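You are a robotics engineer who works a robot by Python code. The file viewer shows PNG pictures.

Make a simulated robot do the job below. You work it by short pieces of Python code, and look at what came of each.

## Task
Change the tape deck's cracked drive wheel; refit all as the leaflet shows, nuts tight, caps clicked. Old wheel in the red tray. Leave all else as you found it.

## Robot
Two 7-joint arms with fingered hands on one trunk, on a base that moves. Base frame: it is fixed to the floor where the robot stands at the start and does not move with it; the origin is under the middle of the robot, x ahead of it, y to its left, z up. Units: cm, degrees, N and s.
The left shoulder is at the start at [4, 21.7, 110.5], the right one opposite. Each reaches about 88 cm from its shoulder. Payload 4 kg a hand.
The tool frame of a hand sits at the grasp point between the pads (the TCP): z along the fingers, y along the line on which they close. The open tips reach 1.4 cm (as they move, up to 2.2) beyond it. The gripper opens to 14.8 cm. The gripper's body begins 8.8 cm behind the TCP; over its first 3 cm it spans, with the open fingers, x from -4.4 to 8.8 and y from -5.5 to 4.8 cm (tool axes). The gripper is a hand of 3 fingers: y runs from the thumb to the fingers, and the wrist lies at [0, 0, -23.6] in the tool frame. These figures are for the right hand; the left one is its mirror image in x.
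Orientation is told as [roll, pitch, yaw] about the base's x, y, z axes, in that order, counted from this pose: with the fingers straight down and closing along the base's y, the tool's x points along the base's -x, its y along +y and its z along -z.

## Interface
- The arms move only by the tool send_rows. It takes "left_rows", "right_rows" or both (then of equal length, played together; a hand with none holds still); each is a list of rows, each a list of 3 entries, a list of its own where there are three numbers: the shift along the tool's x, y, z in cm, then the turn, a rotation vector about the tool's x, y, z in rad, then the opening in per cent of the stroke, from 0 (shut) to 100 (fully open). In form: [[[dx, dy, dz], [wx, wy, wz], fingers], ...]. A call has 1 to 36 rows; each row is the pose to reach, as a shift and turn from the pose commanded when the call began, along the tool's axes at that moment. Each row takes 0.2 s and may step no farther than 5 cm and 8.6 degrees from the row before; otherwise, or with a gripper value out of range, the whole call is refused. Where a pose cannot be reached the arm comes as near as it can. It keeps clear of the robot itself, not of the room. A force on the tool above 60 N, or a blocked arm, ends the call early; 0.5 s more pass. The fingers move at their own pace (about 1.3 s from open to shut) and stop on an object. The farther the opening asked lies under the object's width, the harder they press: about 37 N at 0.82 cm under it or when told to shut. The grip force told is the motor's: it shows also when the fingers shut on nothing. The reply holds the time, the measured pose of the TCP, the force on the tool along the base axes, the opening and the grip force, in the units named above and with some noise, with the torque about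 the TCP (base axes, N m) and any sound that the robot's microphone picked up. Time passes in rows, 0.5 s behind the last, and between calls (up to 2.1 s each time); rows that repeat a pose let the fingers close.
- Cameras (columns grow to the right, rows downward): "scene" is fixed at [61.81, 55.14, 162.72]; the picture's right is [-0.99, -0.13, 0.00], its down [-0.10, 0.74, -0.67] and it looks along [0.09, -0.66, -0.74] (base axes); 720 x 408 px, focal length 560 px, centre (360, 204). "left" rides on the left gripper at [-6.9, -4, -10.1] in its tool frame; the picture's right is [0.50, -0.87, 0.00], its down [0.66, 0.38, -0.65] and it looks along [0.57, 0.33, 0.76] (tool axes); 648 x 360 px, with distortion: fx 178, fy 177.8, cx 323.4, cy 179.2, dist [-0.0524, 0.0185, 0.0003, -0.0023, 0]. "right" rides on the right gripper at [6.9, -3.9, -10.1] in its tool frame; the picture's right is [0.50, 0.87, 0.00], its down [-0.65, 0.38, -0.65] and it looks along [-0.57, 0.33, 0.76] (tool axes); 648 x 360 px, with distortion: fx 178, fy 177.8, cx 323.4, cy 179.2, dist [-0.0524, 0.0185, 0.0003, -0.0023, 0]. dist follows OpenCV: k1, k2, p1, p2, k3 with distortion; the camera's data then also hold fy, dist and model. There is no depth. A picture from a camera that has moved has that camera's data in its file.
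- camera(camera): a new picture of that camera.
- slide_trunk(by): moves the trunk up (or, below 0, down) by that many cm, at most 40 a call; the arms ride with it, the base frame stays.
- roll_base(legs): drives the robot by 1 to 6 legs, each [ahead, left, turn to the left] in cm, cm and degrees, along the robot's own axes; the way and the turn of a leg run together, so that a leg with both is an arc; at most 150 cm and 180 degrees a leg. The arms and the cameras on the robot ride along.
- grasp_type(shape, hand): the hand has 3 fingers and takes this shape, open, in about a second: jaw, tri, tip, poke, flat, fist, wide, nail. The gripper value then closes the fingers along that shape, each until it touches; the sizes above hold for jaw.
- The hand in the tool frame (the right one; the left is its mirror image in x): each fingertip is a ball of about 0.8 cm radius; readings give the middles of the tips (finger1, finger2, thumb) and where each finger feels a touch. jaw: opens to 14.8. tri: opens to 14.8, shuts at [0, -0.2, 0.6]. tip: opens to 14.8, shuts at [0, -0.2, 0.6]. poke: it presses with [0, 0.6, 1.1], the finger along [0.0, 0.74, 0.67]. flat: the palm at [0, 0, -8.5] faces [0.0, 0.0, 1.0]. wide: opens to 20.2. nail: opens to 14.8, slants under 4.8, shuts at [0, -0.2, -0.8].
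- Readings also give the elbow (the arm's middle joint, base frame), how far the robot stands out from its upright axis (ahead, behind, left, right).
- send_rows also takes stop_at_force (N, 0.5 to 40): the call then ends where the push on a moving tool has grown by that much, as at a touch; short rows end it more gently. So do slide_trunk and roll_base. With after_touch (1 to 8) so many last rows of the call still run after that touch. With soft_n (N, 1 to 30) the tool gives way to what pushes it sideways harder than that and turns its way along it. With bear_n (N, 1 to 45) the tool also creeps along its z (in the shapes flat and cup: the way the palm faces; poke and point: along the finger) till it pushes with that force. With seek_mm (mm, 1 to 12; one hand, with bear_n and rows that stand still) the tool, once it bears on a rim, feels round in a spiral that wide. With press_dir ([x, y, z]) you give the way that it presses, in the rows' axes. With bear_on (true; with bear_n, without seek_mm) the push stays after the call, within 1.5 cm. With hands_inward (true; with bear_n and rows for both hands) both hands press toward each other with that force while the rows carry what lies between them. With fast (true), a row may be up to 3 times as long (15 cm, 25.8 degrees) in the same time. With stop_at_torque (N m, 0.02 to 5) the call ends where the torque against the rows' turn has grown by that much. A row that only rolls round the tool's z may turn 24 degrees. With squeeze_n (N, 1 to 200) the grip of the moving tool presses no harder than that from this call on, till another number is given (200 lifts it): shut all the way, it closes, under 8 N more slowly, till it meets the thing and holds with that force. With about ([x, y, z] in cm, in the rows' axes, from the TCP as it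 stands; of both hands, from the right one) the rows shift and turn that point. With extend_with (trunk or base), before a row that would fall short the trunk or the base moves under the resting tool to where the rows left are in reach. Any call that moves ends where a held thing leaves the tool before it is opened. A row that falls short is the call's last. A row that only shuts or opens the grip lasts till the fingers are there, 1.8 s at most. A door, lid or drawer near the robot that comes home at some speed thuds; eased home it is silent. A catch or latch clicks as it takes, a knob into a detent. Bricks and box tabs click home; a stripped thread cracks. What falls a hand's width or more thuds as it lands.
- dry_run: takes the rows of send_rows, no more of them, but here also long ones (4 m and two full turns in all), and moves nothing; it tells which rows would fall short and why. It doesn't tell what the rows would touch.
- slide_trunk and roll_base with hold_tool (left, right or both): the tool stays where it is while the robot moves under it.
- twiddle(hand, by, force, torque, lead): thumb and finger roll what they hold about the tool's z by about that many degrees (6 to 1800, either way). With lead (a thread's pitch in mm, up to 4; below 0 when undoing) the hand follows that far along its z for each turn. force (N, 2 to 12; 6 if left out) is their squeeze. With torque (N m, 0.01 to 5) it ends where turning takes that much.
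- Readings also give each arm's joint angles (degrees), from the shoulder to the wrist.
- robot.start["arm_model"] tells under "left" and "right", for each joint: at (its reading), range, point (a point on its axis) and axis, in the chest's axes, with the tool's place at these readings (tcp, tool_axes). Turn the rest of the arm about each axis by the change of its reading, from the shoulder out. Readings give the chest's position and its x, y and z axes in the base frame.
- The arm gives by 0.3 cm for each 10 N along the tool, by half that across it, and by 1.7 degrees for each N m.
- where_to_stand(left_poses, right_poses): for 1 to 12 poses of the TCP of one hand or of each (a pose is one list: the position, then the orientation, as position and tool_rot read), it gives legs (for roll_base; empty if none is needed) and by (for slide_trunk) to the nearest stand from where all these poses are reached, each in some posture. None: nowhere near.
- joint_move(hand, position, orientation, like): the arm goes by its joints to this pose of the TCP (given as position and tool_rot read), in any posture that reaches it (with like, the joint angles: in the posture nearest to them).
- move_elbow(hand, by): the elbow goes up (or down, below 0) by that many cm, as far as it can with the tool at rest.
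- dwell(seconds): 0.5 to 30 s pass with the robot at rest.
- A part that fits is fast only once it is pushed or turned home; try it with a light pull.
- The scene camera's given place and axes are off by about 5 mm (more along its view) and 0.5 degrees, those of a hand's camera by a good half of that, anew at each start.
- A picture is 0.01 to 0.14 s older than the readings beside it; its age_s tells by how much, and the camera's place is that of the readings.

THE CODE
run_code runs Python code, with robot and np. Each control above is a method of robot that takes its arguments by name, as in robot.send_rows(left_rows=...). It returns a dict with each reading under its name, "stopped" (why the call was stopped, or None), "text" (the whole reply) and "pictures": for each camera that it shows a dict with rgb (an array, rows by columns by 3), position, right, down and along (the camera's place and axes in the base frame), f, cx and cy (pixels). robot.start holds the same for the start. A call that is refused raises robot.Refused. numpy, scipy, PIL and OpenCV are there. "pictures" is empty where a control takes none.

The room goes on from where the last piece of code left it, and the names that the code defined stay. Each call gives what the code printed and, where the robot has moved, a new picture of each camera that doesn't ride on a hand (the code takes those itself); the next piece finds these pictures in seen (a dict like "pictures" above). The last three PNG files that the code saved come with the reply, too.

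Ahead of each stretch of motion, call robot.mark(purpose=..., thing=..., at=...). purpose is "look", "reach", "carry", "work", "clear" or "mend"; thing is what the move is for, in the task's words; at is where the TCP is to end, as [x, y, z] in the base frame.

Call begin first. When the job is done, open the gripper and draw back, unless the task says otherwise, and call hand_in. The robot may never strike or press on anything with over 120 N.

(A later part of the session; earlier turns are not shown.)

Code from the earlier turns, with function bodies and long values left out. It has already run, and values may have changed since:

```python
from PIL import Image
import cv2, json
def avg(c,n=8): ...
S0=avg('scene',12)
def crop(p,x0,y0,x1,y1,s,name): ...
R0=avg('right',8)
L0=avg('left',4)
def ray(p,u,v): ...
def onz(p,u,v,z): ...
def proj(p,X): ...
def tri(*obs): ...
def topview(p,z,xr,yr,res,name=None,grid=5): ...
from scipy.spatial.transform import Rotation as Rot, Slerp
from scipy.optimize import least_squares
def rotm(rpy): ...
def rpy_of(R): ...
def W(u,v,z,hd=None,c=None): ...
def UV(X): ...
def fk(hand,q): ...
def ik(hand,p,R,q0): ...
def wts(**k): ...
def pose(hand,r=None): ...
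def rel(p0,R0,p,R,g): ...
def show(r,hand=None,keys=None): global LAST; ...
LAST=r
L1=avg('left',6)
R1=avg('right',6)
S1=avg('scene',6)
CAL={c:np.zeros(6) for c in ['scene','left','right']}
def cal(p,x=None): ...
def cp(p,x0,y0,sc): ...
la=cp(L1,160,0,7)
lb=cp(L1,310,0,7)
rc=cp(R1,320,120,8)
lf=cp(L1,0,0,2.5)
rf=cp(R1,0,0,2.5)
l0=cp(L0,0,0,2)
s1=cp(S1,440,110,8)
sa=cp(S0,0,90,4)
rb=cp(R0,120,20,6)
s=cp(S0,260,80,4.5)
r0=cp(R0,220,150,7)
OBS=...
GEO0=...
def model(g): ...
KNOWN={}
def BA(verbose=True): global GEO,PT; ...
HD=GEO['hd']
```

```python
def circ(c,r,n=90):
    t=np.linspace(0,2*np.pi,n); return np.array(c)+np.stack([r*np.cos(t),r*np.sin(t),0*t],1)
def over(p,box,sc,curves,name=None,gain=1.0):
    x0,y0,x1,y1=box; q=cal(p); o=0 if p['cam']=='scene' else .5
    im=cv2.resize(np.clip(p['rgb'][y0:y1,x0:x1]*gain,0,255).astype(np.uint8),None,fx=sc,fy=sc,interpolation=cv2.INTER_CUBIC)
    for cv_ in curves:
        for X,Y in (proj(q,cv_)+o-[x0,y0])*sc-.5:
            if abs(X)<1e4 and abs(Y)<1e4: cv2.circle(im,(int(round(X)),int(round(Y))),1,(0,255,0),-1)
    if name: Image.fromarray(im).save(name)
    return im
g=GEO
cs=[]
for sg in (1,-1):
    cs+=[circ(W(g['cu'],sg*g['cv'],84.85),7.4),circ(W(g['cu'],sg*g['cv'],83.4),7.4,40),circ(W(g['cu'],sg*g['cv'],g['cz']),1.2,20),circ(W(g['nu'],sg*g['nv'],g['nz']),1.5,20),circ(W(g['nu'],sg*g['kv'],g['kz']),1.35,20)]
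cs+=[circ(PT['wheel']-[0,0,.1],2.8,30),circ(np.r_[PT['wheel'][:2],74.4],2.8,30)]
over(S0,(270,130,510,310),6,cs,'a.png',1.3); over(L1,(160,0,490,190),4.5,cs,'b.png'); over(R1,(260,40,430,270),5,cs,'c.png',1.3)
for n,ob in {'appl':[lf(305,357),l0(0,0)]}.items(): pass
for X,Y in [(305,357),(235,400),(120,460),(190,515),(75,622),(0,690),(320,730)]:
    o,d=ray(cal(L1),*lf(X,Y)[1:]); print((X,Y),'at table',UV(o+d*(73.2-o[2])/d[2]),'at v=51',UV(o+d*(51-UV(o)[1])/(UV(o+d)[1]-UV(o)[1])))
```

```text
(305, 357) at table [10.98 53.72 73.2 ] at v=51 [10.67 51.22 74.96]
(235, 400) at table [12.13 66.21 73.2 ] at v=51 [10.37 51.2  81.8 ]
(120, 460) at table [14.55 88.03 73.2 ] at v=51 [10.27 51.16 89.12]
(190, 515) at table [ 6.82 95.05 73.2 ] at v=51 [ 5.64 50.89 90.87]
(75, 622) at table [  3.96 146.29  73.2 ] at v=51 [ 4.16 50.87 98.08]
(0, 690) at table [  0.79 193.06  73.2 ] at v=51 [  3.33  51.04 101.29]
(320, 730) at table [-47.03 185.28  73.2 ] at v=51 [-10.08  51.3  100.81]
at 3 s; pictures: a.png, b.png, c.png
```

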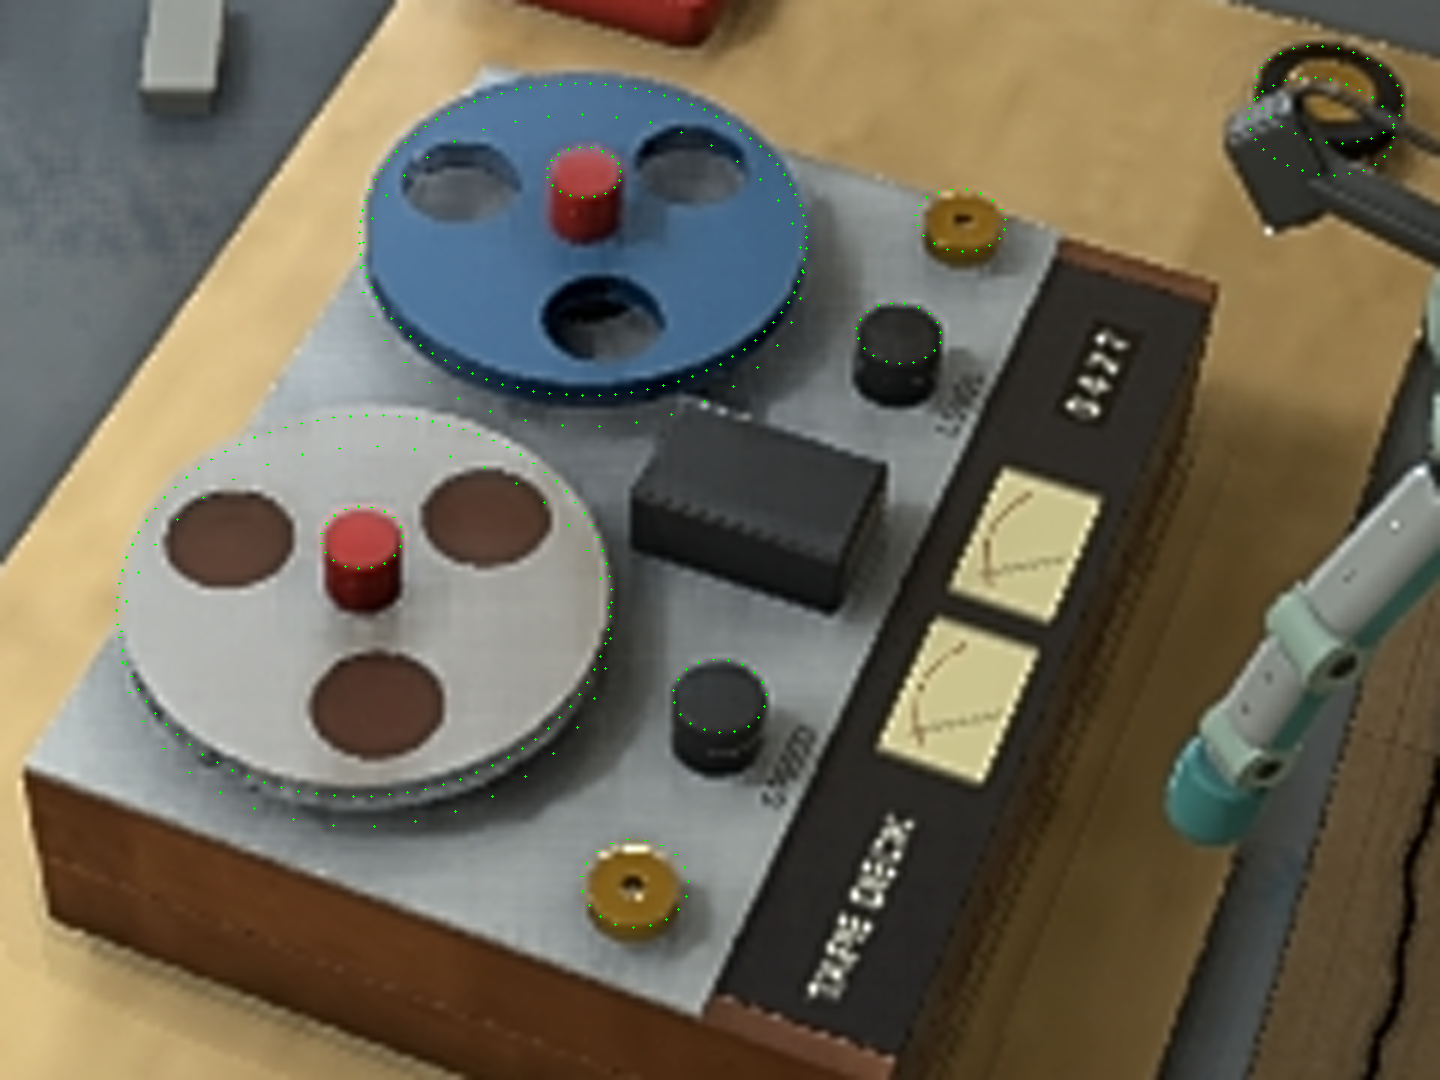

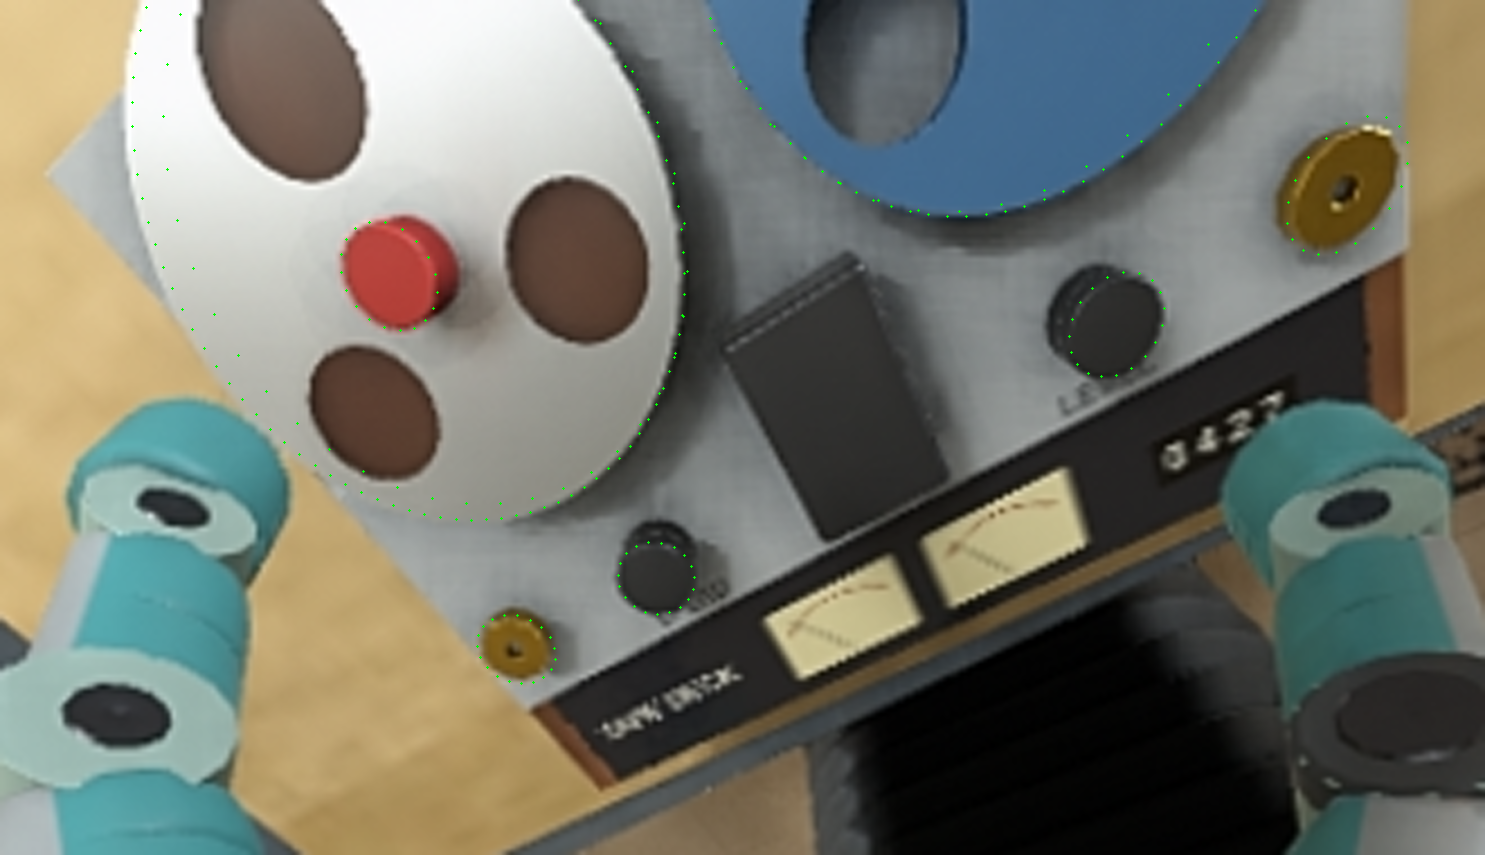

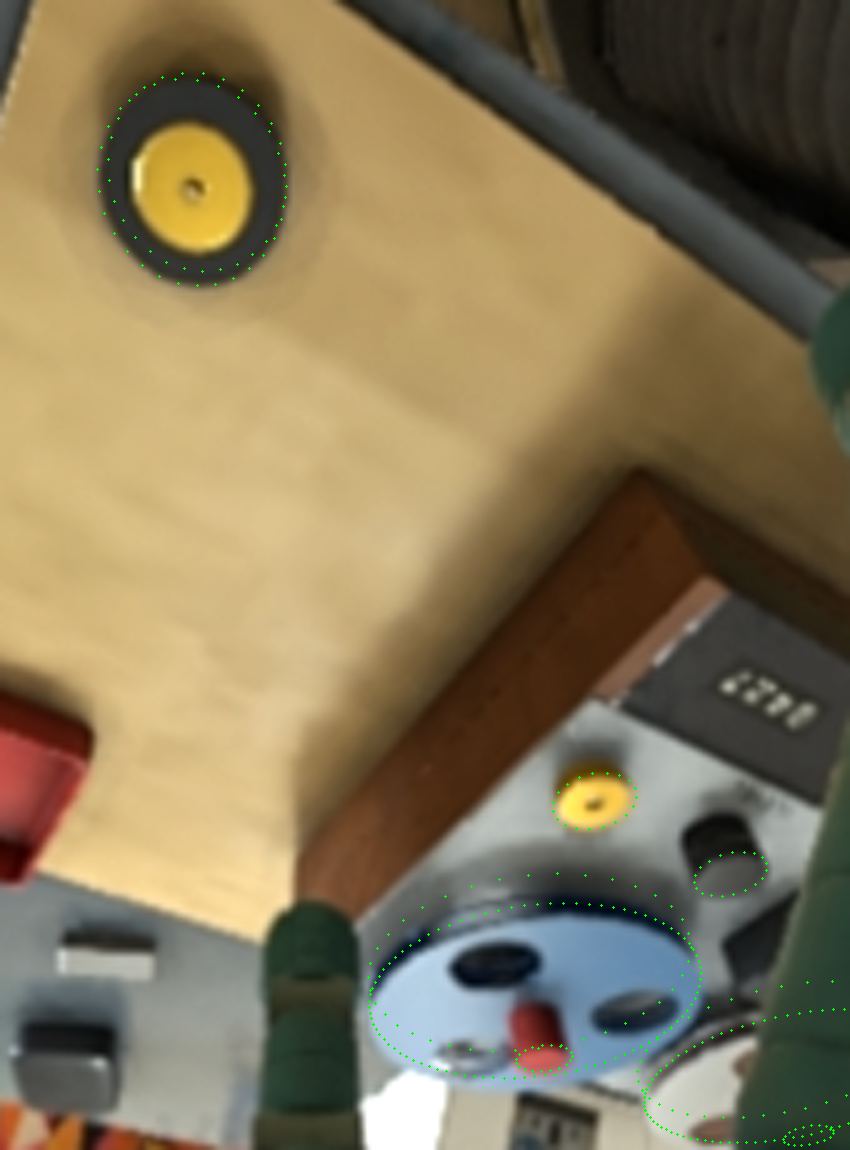

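```python
def RY(y): return rotm([0,0,HD+y])
GRIP={'left':100.,'right':100.}
STROKE={'left':14.8,'right':14.8}
def pct(w,hand='right'): return float(np.clip(100*w/STROKE[hand],0,100))
def plan(hand,wps,vmax=4.6,acc=1.3,v0=0.6,vend=0.4,blend=4.0,vc=2.6,n=None):
    """wps: list of dict(p=,R=,g=,v=) ; v = speed limit (cm a row) on the leg that ends there"""
    p0,R0_=pose(hand); Ps=[p0];Rs=[R0_];Gs=[GRIP[hand]];Vs=[]
    for w in wps:
        Ps.append(np.array(w.get('p',Ps[-1]),float));Rs.append(w.get('R',Rs[-1]));Gs.append(w.get('g',Gs[-1]));Vs.append(w.get('v',vmax))
    Ps=np.array(Ps); m=len(wps)
    ang=[np.degrees(Rot.from_matrix(Rs[i].T@Rs[i+1]).magnitude()) for i in range(m)]
    L=np.array([max(np.linalg.norm(Ps[i+1]-Ps[i]),ang[i]*0.57,1e-3) for i in range(m)]); S=np.r_[0,np.cumsum(L)]
    ss=np.linspace(0,S[-1],2000); lin=lambda x:np.stack([np.interp(x,S,Ps[:,k]) for k in range(3)],-1)
    Q=lin(ss); vl=np.array(Vs)[np.clip(np.searchsorted(S,ss)-1,0,m-1)].astype(float)
    for i in range(1,m):
        b=min(wps[i-1].get('b',blend),L[i-1]*(1 if i==1 else .5),L[i]*(1 if i==m-1 else .5))
        if b<1e-2: continue
        k=np.abs(ss-S[i])<b; t=((ss[k]-S[i]+b)/(2*b))[:,None]
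        Q[k]=(1-t)**2*lin(S[i]-b)+2*t*(1-t)*Ps[i]+t*t*lin(S[i]+b)
        d1=(Ps[i]-Ps[i-1])/L[i-1];d2=(Ps[i+1]-Ps[i])/L[i]
        if d1@d2<0.7: k=np.abs(ss-S[i])<b*.5; vl[k]=np.minimum(vl[k],vc)
    ds=ss[1]-ss[0]; vl[0]=min(vl[0],v0); vl[-1]=min(vl[-1],vend)
    for i in range(1,len(ss)): vl[i]=min(vl[i],np.sqrt(vl[i-1]**2+2*acc*ds))
    for i in range(len(ss)-2,-1,-1): vl[i]=min(vl[i],np.sqrt(vl[i+1]**2+2*acc*ds))
    T=np.r_[0,np.cumsum(ds/(.5*(vl[1:]+vl[:-1])))]; N=n or max(1,int(np.ceil(T[-1]-1e-6)))
    sq=np.interp(np.arange(1,N+1)*T[-1]/N,T,ss); sl=Slerp(S,Rot.from_matrix(np.array(Rs)))
    rows=[]
    for x in sq:
        x=min(x,S[-1]); p=np.array([np.interp(x,ss,Q[:,k]) for k in range(3)])
        rows.append(rel(p0,R0_,p,sl(x).as_matrix(),np.interp(x,S,Gs)))
    return rows
def send(left=None,right=None,quiet=False,**k):
    if left and right:
        n=max(len(left),len(right)); left=left+[left[-1]]*(n-len(left)); right=right+[right[-1]]*(n-len(right))
    a={}
    if left: a['left_rows']=left
    if right: a['right_rows']=right
    r=robot.send_rows(**a,**k)
    if left: GRIP['left']=left[-1][2]
    if right: GRIP['right']=right[-1][2]
    show(r,None if (left and right) else ('left' if left else 'right'))
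    return r
def mark(pu,th,at): robot.mark(purpose=pu,thing=th,at=[round(float(x),1) for x in at])
g=GEO
hov=W(g['cu'],-g['cv'],91.3)
mark('reach','right red cap',hov)
r=robot.grasp_type(shape='tip',hand='right'); show(r,'right'); print(r['right_fingertips'])
lr=plan('left',[dict(p=W(0,32,97),R=RY(55))])
rr=plan('right',[dict(p=hov+[0,0,2.5],R=RY(0),g=pct(4.2)),dict(p=hov)],blend=2.5)
print(len(lr),len(rr)); print(robot.dry_run(left_rows=lr+[lr[-1]]*max(0,len(rr)-len(lr)),right_rows=rr+[rr[-1]]*max(0,len(lr)-len(rr)))['text'])
r=send(left=lr,right=rr); print(r['text'])
R2=avg('right',4); R2['cam']='right'; L2=avg('left',4); L2['cam']='left'
over(R2,(170,20,480,300),4.5,[circ(PT['capR'],1.2,24),circ(PT['knobR'],1.35,24),circ(PT['nutR'],1.4,24),circ(PT['capL'],1.2,24),circ(PT['capR']-[0,0,2.2],7.3)],'a.png',1.2)
crop(L2,0,0,648,360,2.5,'b.png')
```

```text
t=3.5 | right pos [45.56, -40.59, 95.44] uv [-13.55 -30.82  95.44] rot [0.1, 0.1, -15.4] F [-0.3, 0.4, 0.5] M [0.01, 0.0, 0.0] w 14.78 gf 0.0
[[7.16, 4.08, 0.61], [-7.15, 4.06, 0.63], [0.0, -8.21, 0.62]]
10 11
every row is in reach
left fingertips at the last pose, as now bent (base frame): [[78.1, 24.2, 96.5], [67.1, 15.2, 96.5], [80.4, 10.2, 96.5]]
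right fingertips at the last pose, as now bent (base frame): [[64.7, -18.4, 90.9], [78.4, -22.1, 90.9], [68.3, -32.1, 90.9]]
t=7.0 | left pos [75.25, 16.48, 97.0] uv [-8.000e-02  3.208e+01  9.700e+01] rot [-0.1, 0.1, 39.4] F [-0.7, 0.4, 0.6] M [0.01, 0.02, 0.01] w 14.81 gf 0.1 | right pos [70.64, -24.29, 91.48] uv [ 6.3  -8.45 91.48] rot [0.0, 0.1, -15.4] F [-0.6, -0.2, 0.8] M [0.03, -0.02, -0.02] w 4.22 gf 0.1 | left joints allow a turn about the tool's z of: [140.0, -230.0] | right joints allow a turn about the tool's z of: [80.0, -290.0]
time_s: 7.0
left_position: [75.25, 16.48, 97.0]
left_tool_rot: [-0.1, 0.1, 39.4]
left_wrist_force: [-0.7, 0.4, 0.6]
left_moment: [0.01, 0.02, 0.01]
left_width: 14.81
left_gripper_force: 0.1
left_shape: jaw
left_fingertips: [[-7.21, 4.08, 0.61], [7.06, 4.13, 0.65], [-0.01, -8.25, 0.64]]
left_joint angles: [110.3, 56.6, -99.5, 102.0, -116.6, 116.4, -29.1]
left_elbow: [58.66, 39.47, 117.89]
right_position: [70.64, -24.29, 91.48]
right_tool_rot: [0.0, 0.1, -15.4]
right_wrist_force: [-0.6, -0.2, 0.8]
right_moment: [0.03, -0.02, -0.02]
right_width: 4.22
right_gripper_force: 0.1
right_shape: tip
right_fingertips: [[2.49, 1.55, 0.61], [-2.53, 1.38, 0.57], [0.0, -2.92, 0.66]]
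right_joint angles: [88.8, 19.7, -78.9, 85.8, -136.0, 125.1, 111.8]
right_elbow: [50.17, -43.54, 110.24]
left joints allow a turn about the tool's z of: [140.0, -230.0]
right joints allow a turn about the tool's z of: [80.0, -290.0]
trunk travel left (down, up): [-27.5, 23.1]
robot x, y, heading: [20.72, -3.05, -15.3]
stands out: [60.2, 27.6, 57.8, 38.2]
chest position: [21.25, -2.74, 110.44]
chest axes: [[0.9641, -0.2656, -0.0047], [0.2656, 0.9641, -0.001], [0.0048, -0.0002, 1.0]]
at 7 s; pictures: scene, a.png, b.png
```

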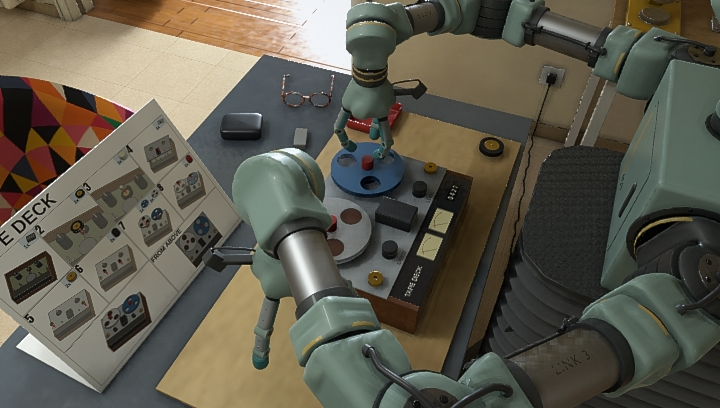

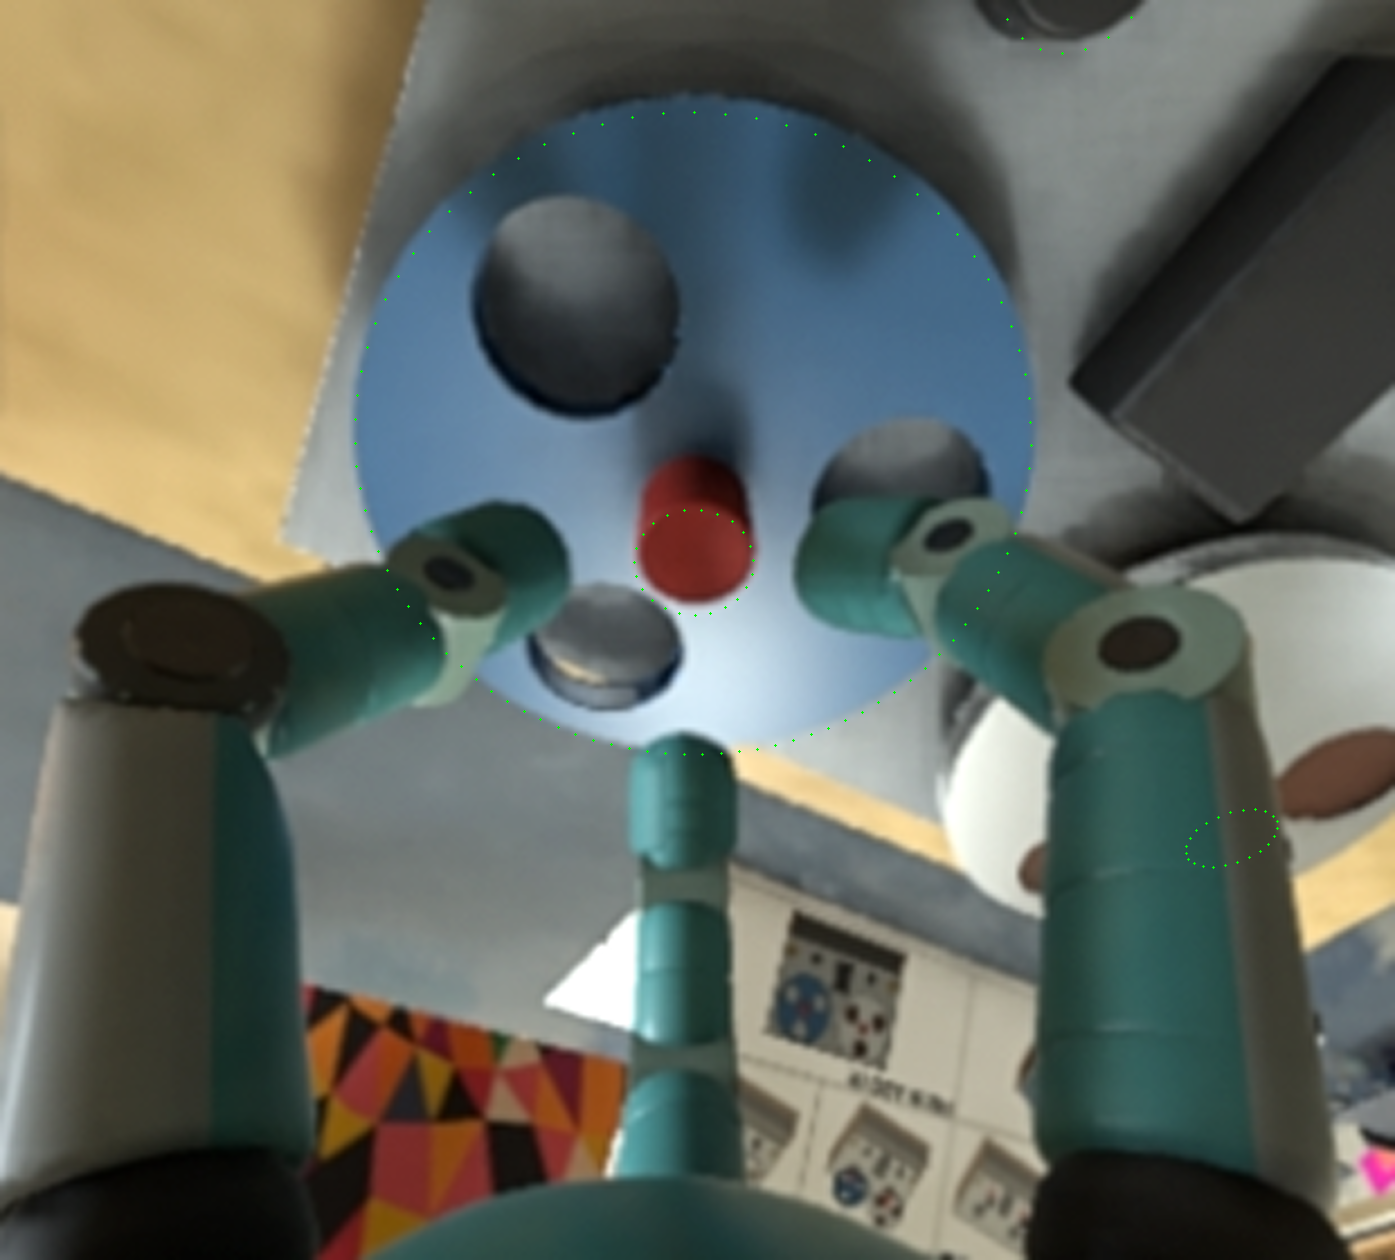

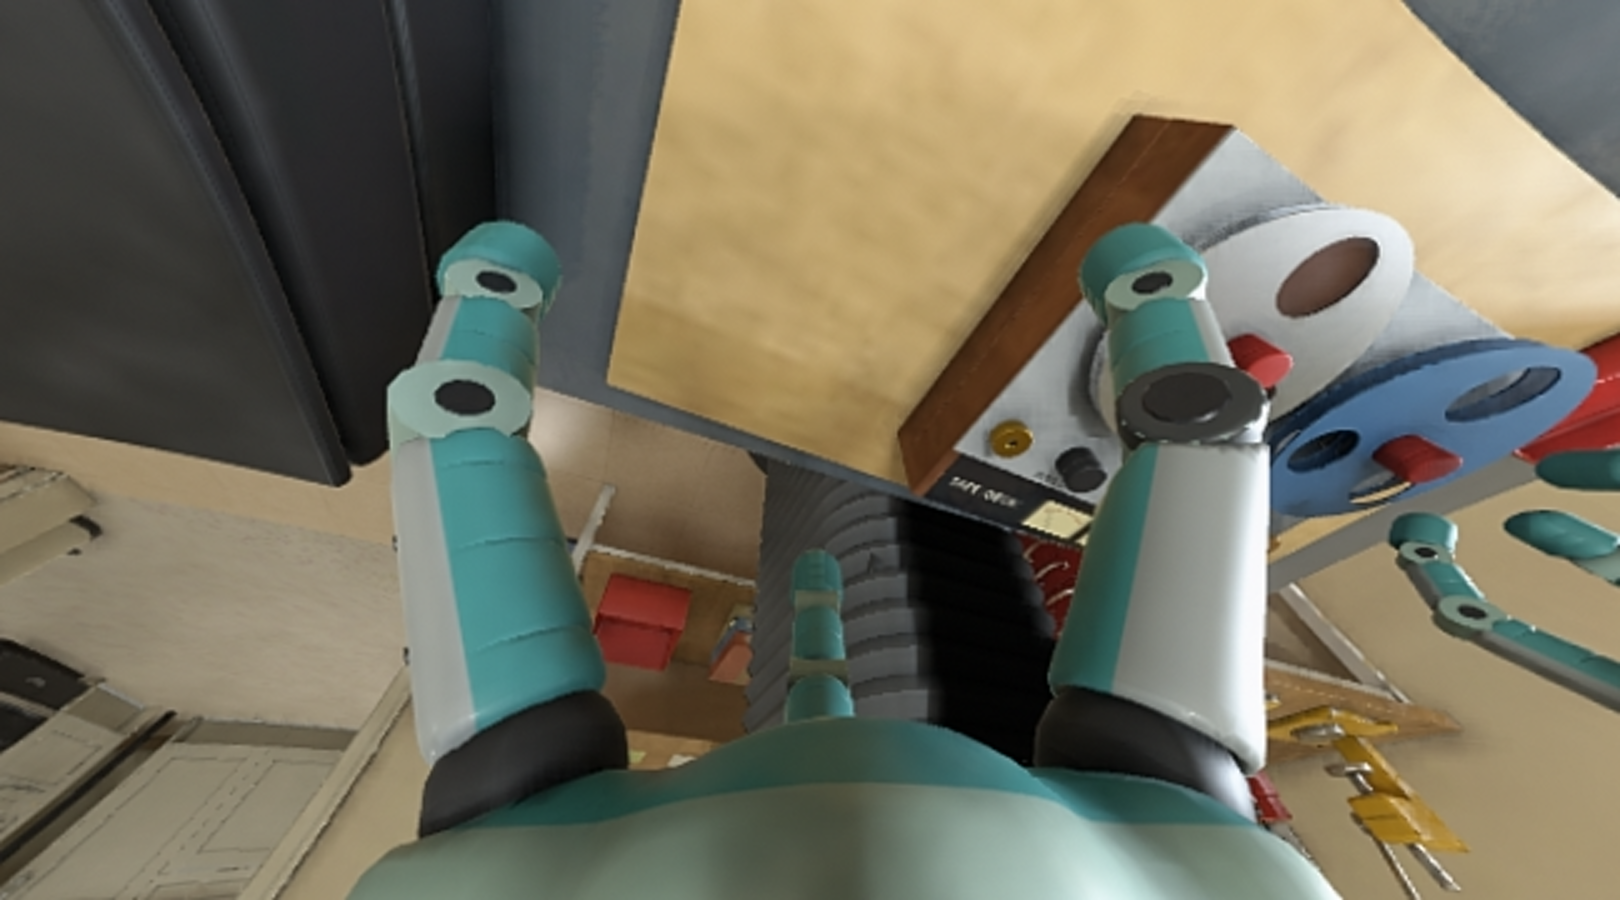

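```python
def ball(p,c,r,n=30):
    q=cal(p); d=np.array(c)-q['position']; D=np.linalg.norm(d); d/=D
    a=np.cross(d,[0.3,0.5,0.8]);a/=np.linalg.norm(a);b=np.cross(d,a); t=np.linspace(0,2*np.pi,n)
    rr=r*np.sqrt(1-(r/D)**2); return c-d*r*r/D+rr*(np.cos(t)[:,None]*a+np.sin(t)[:,None]*b)
def tipsW(hand,r=None):
    r=r or LAST; p,R=pose(hand,r); return [p+R@np.array(t) for t in r[hand+'_fingertips']]
r2=cp(R2,170,20,4.5); l2=cp(L2,0,0,2.5)
OBS['capR']+=[r2(696,551)]; OBS['blkBL']+=[r2(1241,521)]; OBS['blkBR']+=[r2(1113,420)]; OBS['plateBR']+=[r2(281,546)]
OBS['plateBL']+=[l2(1236,126)];OBS['FLbot']+=[l2(898,435)];OBS['FLtop']=OBS['FLtop'][1:]+[l2(917,497)];OBS['plateFL']+=[l2(953,449)];OBS['nutL']+=[l2(1013,441)];OBS['bFL']+=[l2(607,380)]
BA(); HD=GEO['hd']; C0=np.array([GEO['cx'],GEO['cy']])
ST2=LAST
over(R2,(260,100,390,220),10,[circ(PT['capR'],1.2,40)]+[ball(R2,t,.8) for t in tipsW('right')],'a.png',1.4)
over(L2,(430,30,648,270),6,[circ(PT['capR'],1.2,24),circ(PT['capL'],1.2,24)]+[ball(L2,t,.8) for t in tipsW('right')+tipsW('left')],'b.png',1.1)
over(L2,(160,70,360,260),6,[ball(L2,t,.8) for t in tipsW('left')],'c.png',1.1);
```

```text
{'scene': [-0.14, 0.42, -0.28, 0.21, 0.19, -0.24], 'left': [-0.22, 0.1, 0.25, -0.08, -0.33, -0.1], 'right': [0.16, 0.04, -0.12, 0.06, -0.3, 0.21]}
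{'cx': (66.94, 0.06), 'cy': (-14.25, 0.07), 'hd': (-15.52, 0.08), 'zb': (74.21, 0.2), 'zt': (82.64, 0.19), 'zf': (82.38, 0.19), 'hw': (16.92, 0.04), 'hl': (13.49, 0.03), 'pf': (-7.98, 0.05), 'nu': (-5.01, 0.04), 'nv': (14.65, 0.04), 'nz': (84.15, 0.19), 'kv': (8.04, 0.04), 'kz': (84.97, 0.19), 'cu': (6.15, 0.05), 'cv': (8.56, 0.05), 'cz': (87.37, 0.19), 'b0': (0.04, 0.04), 'b1': (-6.6, 0.06), 'bv': (2.17, 0.03), 'bz': (85.43, 0.19)}
big [('nutL', 'left', array([-0. ,  1.6])), ('capR', 'right', array([-0.4,  1.5])), ('FLtop', 'left', array([-2., -1.])), ('FLbot', 'scene', array([0.3, 1.5])), ('FLbot', 'left', array([-0.3, -1.5])), ('FRbot', 'right', array([ 0.1, -1.1])), ('FRbot', 'right', array([-0.7, -1.4])), ('bFL', 'right', array([-0.4,  1.1])), ('bFL', 'left', array([-0.1,  1.2]))] rms 0.9542577414938463
at 7 s; pictures: a.png, b.png, c.png
```

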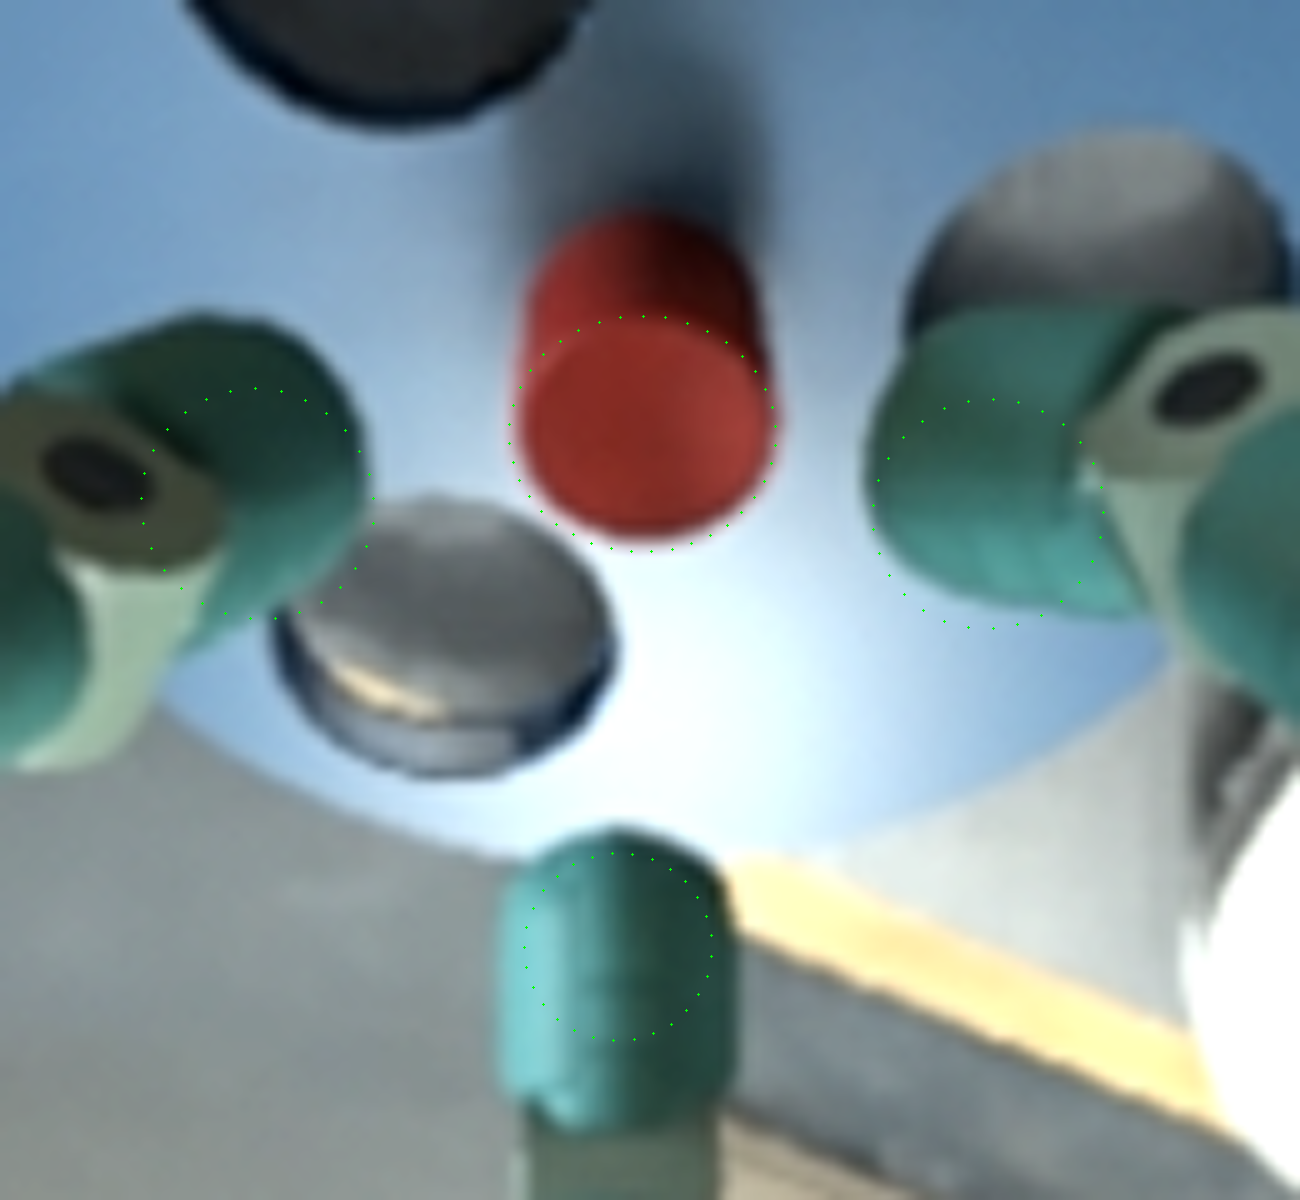

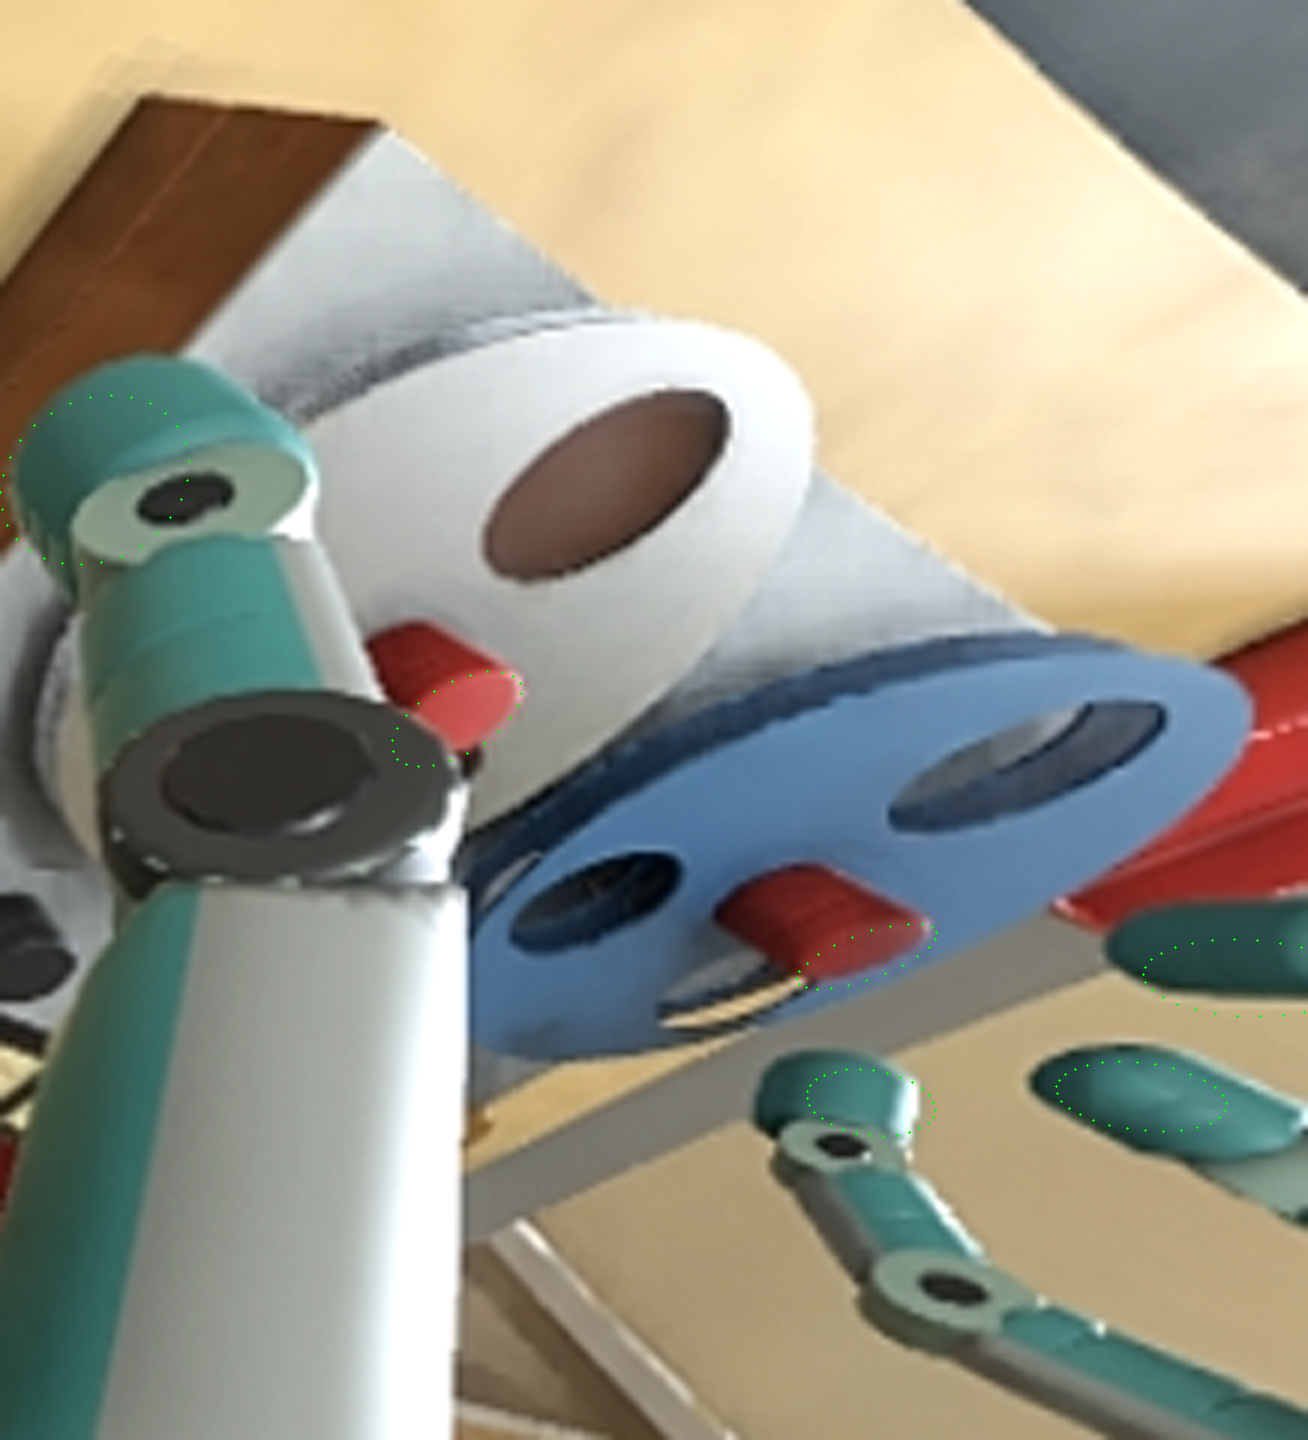

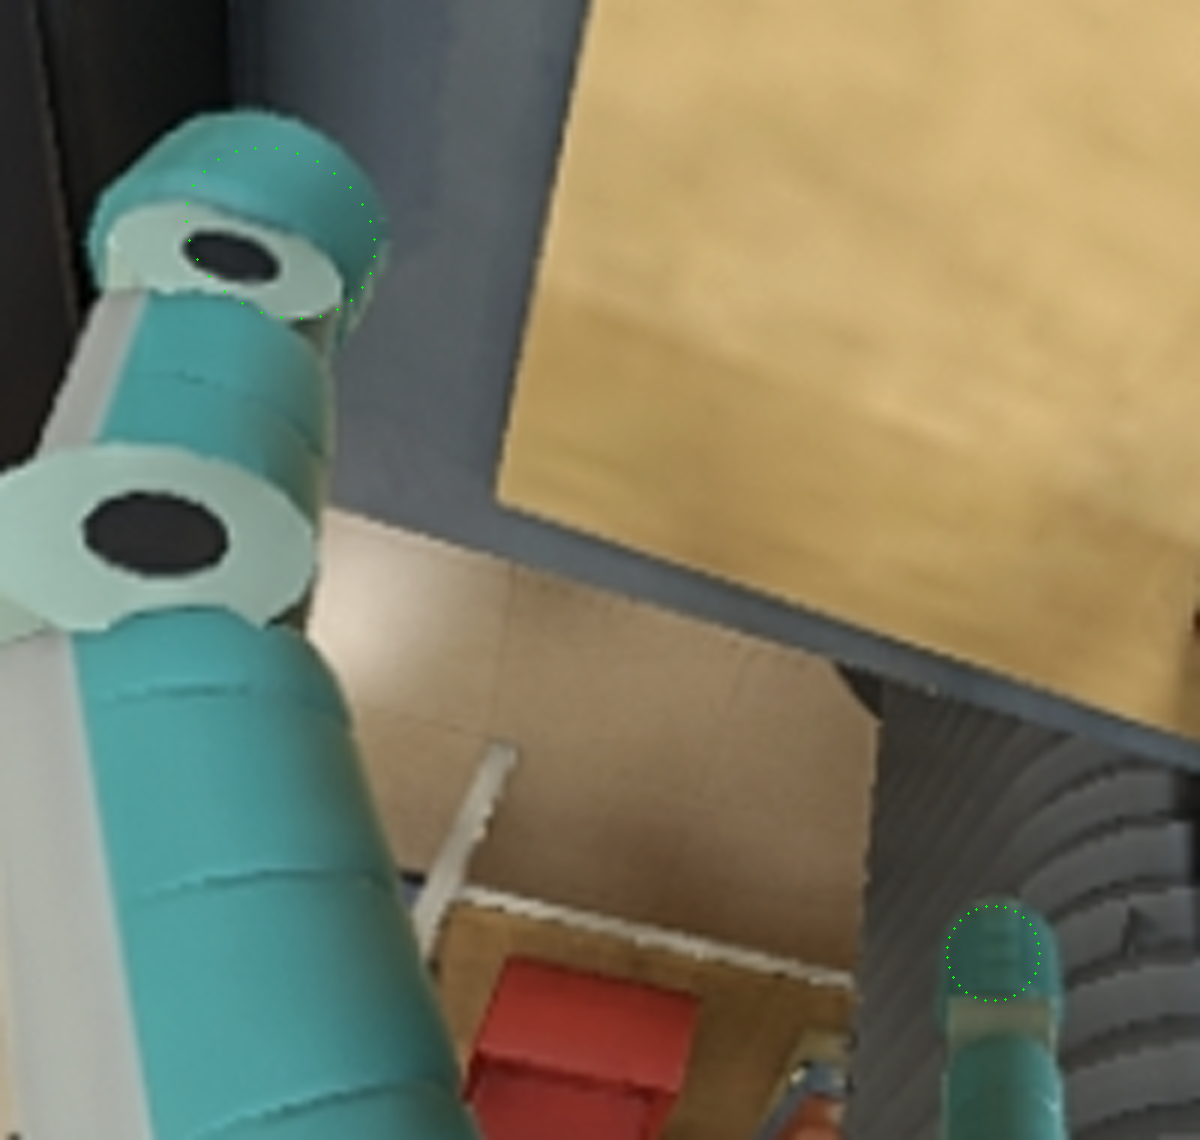

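```python
def hold(rows,g,n=1): return rows+[[rows[-1][0],rows[-1][1],float(g)]]*n
def still(g,n=1): return [[[0,0,0],[0,0,0],float(g)]]*n
def felt(hand,r=None):
    r=r or LAST; T=np.array(r[hand+'_fingertips']); A=np.c_[2*T[:,:2],np.ones(3)]; sol=np.linalg.solve(A,(T[:,:2]**2).sum(1))
    c=sol[:2]; rad=np.sqrt(sol[2]+c@c); p,R=pose(hand,r); X=p+R@np.r_[c,T[:,2].mean()]
    print('tips',T.tolist(),'centre(tool)',c.round(2),'dia',round(2*(rad-.8),2),'world',X.round(2),'uv',UV(X)); return X
tgt=np.r_[PT['capR'][:2]+[0.05,0.0],87.0]
mark('reach','right red cap',tgt)
rows=hold(plan('right',[dict(p=tgt,R=RY(0),g=pct(3.8),v=1.5)]),0)
r=send(right=rows,squeeze_n=20); print(r['text']); X=felt('right')
R3=avg('right',4); R3['cam']='right'
over(R3,(260,100,390,220),8,[circ(PT['capR'],1.2,40)]+[ball(R3,t,.8) for t in tipsW('right')],'a.png',1.4);
```

```text
t=9.7 | right pos [70.38, -24.12, 87.02] uv [ 5.95 -8.59 87.02] rot [0.0, 0.1, -15.5] F [-2.0, -1.8, -0.2] M [-0.02, 0.04, -0.01] w 1.61 gf 13.7 | right_touch: [[0.93, 0.58, 0.48], [-1.02, 0.66, 0.65], [-0.06, -1.06, 0.57]] | right joints allow a turn about the tool's z of: [70.0, -300.0]
time_s: 9.7
left_position: [75.26, 16.46, 96.99]
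left_tool_rot: [-0.1, 0.2, 39.4]
left_wrist_force: [-0.4, -0.9, 0.0]
left_moment: [0.0, 0.01, 0.01]
left_width: 14.81
left_gripper_force: 0.0
left_shape: jaw
left_fingertips: [[-7.21, 4.08, 0.61], [7.06, 4.13, 0.65], [-0.01, -8.25, 0.64]]
left_joint angles: [110.3, 56.6, -99.5, 102.0, -116.6, 116.4, -29.2]
left_elbow: [58.43, 39.09, 117.88]
right_position: [70.38, -24.12, 87.02]
right_tool_rot: [0.0, 0.1, -15.5]
right_wrist_force: [-2.0, -1.8, -0.2]
right_moment: [-0.02, 0.04, -0.01]
right_width: 1.61
right_gripper_force: 13.7
right_shape: tip
right_fingertips: [[1.35, 0.81, 0.61], [-1.46, 0.81, 0.57], [-0.01, -1.64, 0.63]]
right_touch: [[0.93, 0.58, 0.48], [-1.02, 0.66, 0.65], [-0.06, -1.06, 0.57]]
right_joint angles: [83.9, 19.8, -79.4, 86.6, -138.1, 121.3, 114.2]
right_elbow: [49.88, -43.42, 107.39]
right joints allow a turn about the tool's z of: [70.0, -300.0]
trunk travel left (down, up): [-27.5, 23.1]
robot x, y, heading: [20.72, -3.05, -15.3]
stands out: [59.5, 27.6, 57.8, 38.2]
chest position: [21.25, -2.76, 110.44]
chest axes: [[0.964, -0.2657, -0.0048], [0.2657, 0.9641, -0.0009], [0.0048, -0.0004, 1.0]]
tips [[1.35, 0.81, 0.61], [-1.46, 0.81, 0.57], [-0.01, -1.64, 0.63]] centre(tool) [-0.06 -0.01] dia 1.66 world [ 70.43 -24.15  86.42] uv [ 6.01 -8.61 86.42]
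at 10 s; pictures: scene, a.png
```

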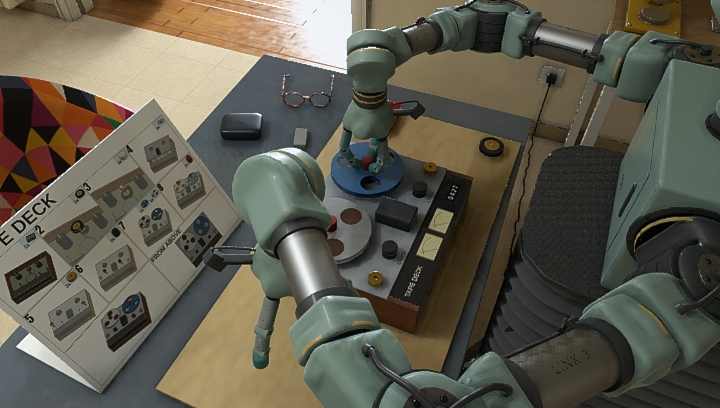

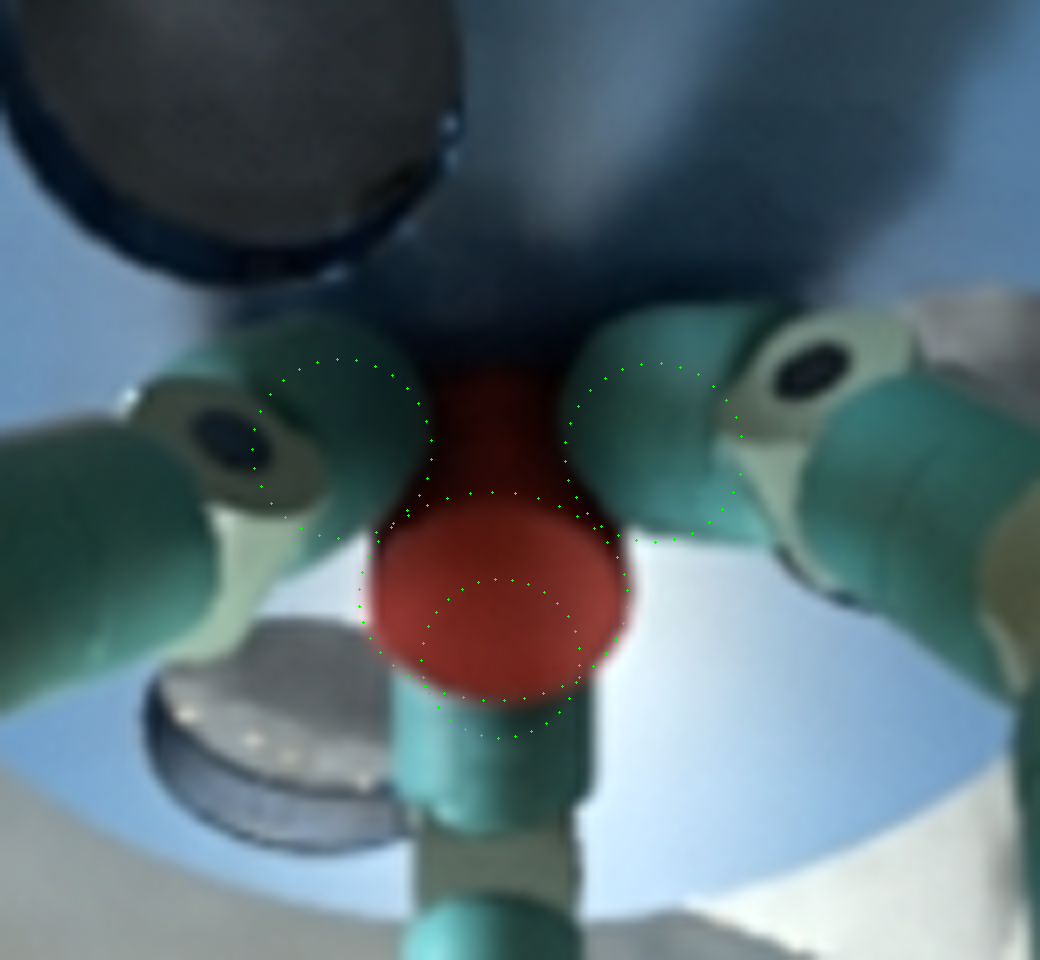

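```python
SITE={'capR':dict(p=pose('right')[0],c=X)}
p=pose('right')[0]
mark('work','right red cap',p+[0,0,3.5])
rows=plan('right',[dict(p=p+[0,0,1.2],v=0.45),dict(p=p+[0,0,3.5],v=1.2)],v0=0.3)
r=send(right=rows,squeeze_n=25); print(len(rows)); X=felt('right')
R4=avg('right',4); R4['cam']='right'
crop(R4,260,80,390,220,7,'a.png')
L3=avg('left',4); L3['cam']='left'; crop(L3,500,120,648,260,7,'b.png')
```

```text
t=11.2 | right pos [70.57, -24.02, 90.49] uv [ 6.11 -8.45 90.49] rot [0.0, 0.1, -15.4] F [-0.3, -0.2, 0.5] M [-0.01, 0.01, -0.02] w 1.57 gf 17.3 | right_touch: [[0.86, 0.64, 0.46], [-1.15, 0.71, 0.62], [-0.18, -0.96, 0.58]] | right joints allow a turn about the tool's z of: [70.0, -290.0] | heard: pop
5
tips [[1.38, 0.84, 0.5], [-1.46, 0.81, 0.57], [-0.03, -1.51, 0.63]] centre(tool) [-0.03  0.09] dia 1.6 world [ 70.62 -23.94  89.92] uv [ 6.14 -8.36 89.92]
at 11 s; pictures: scene, a.png, b.png
```

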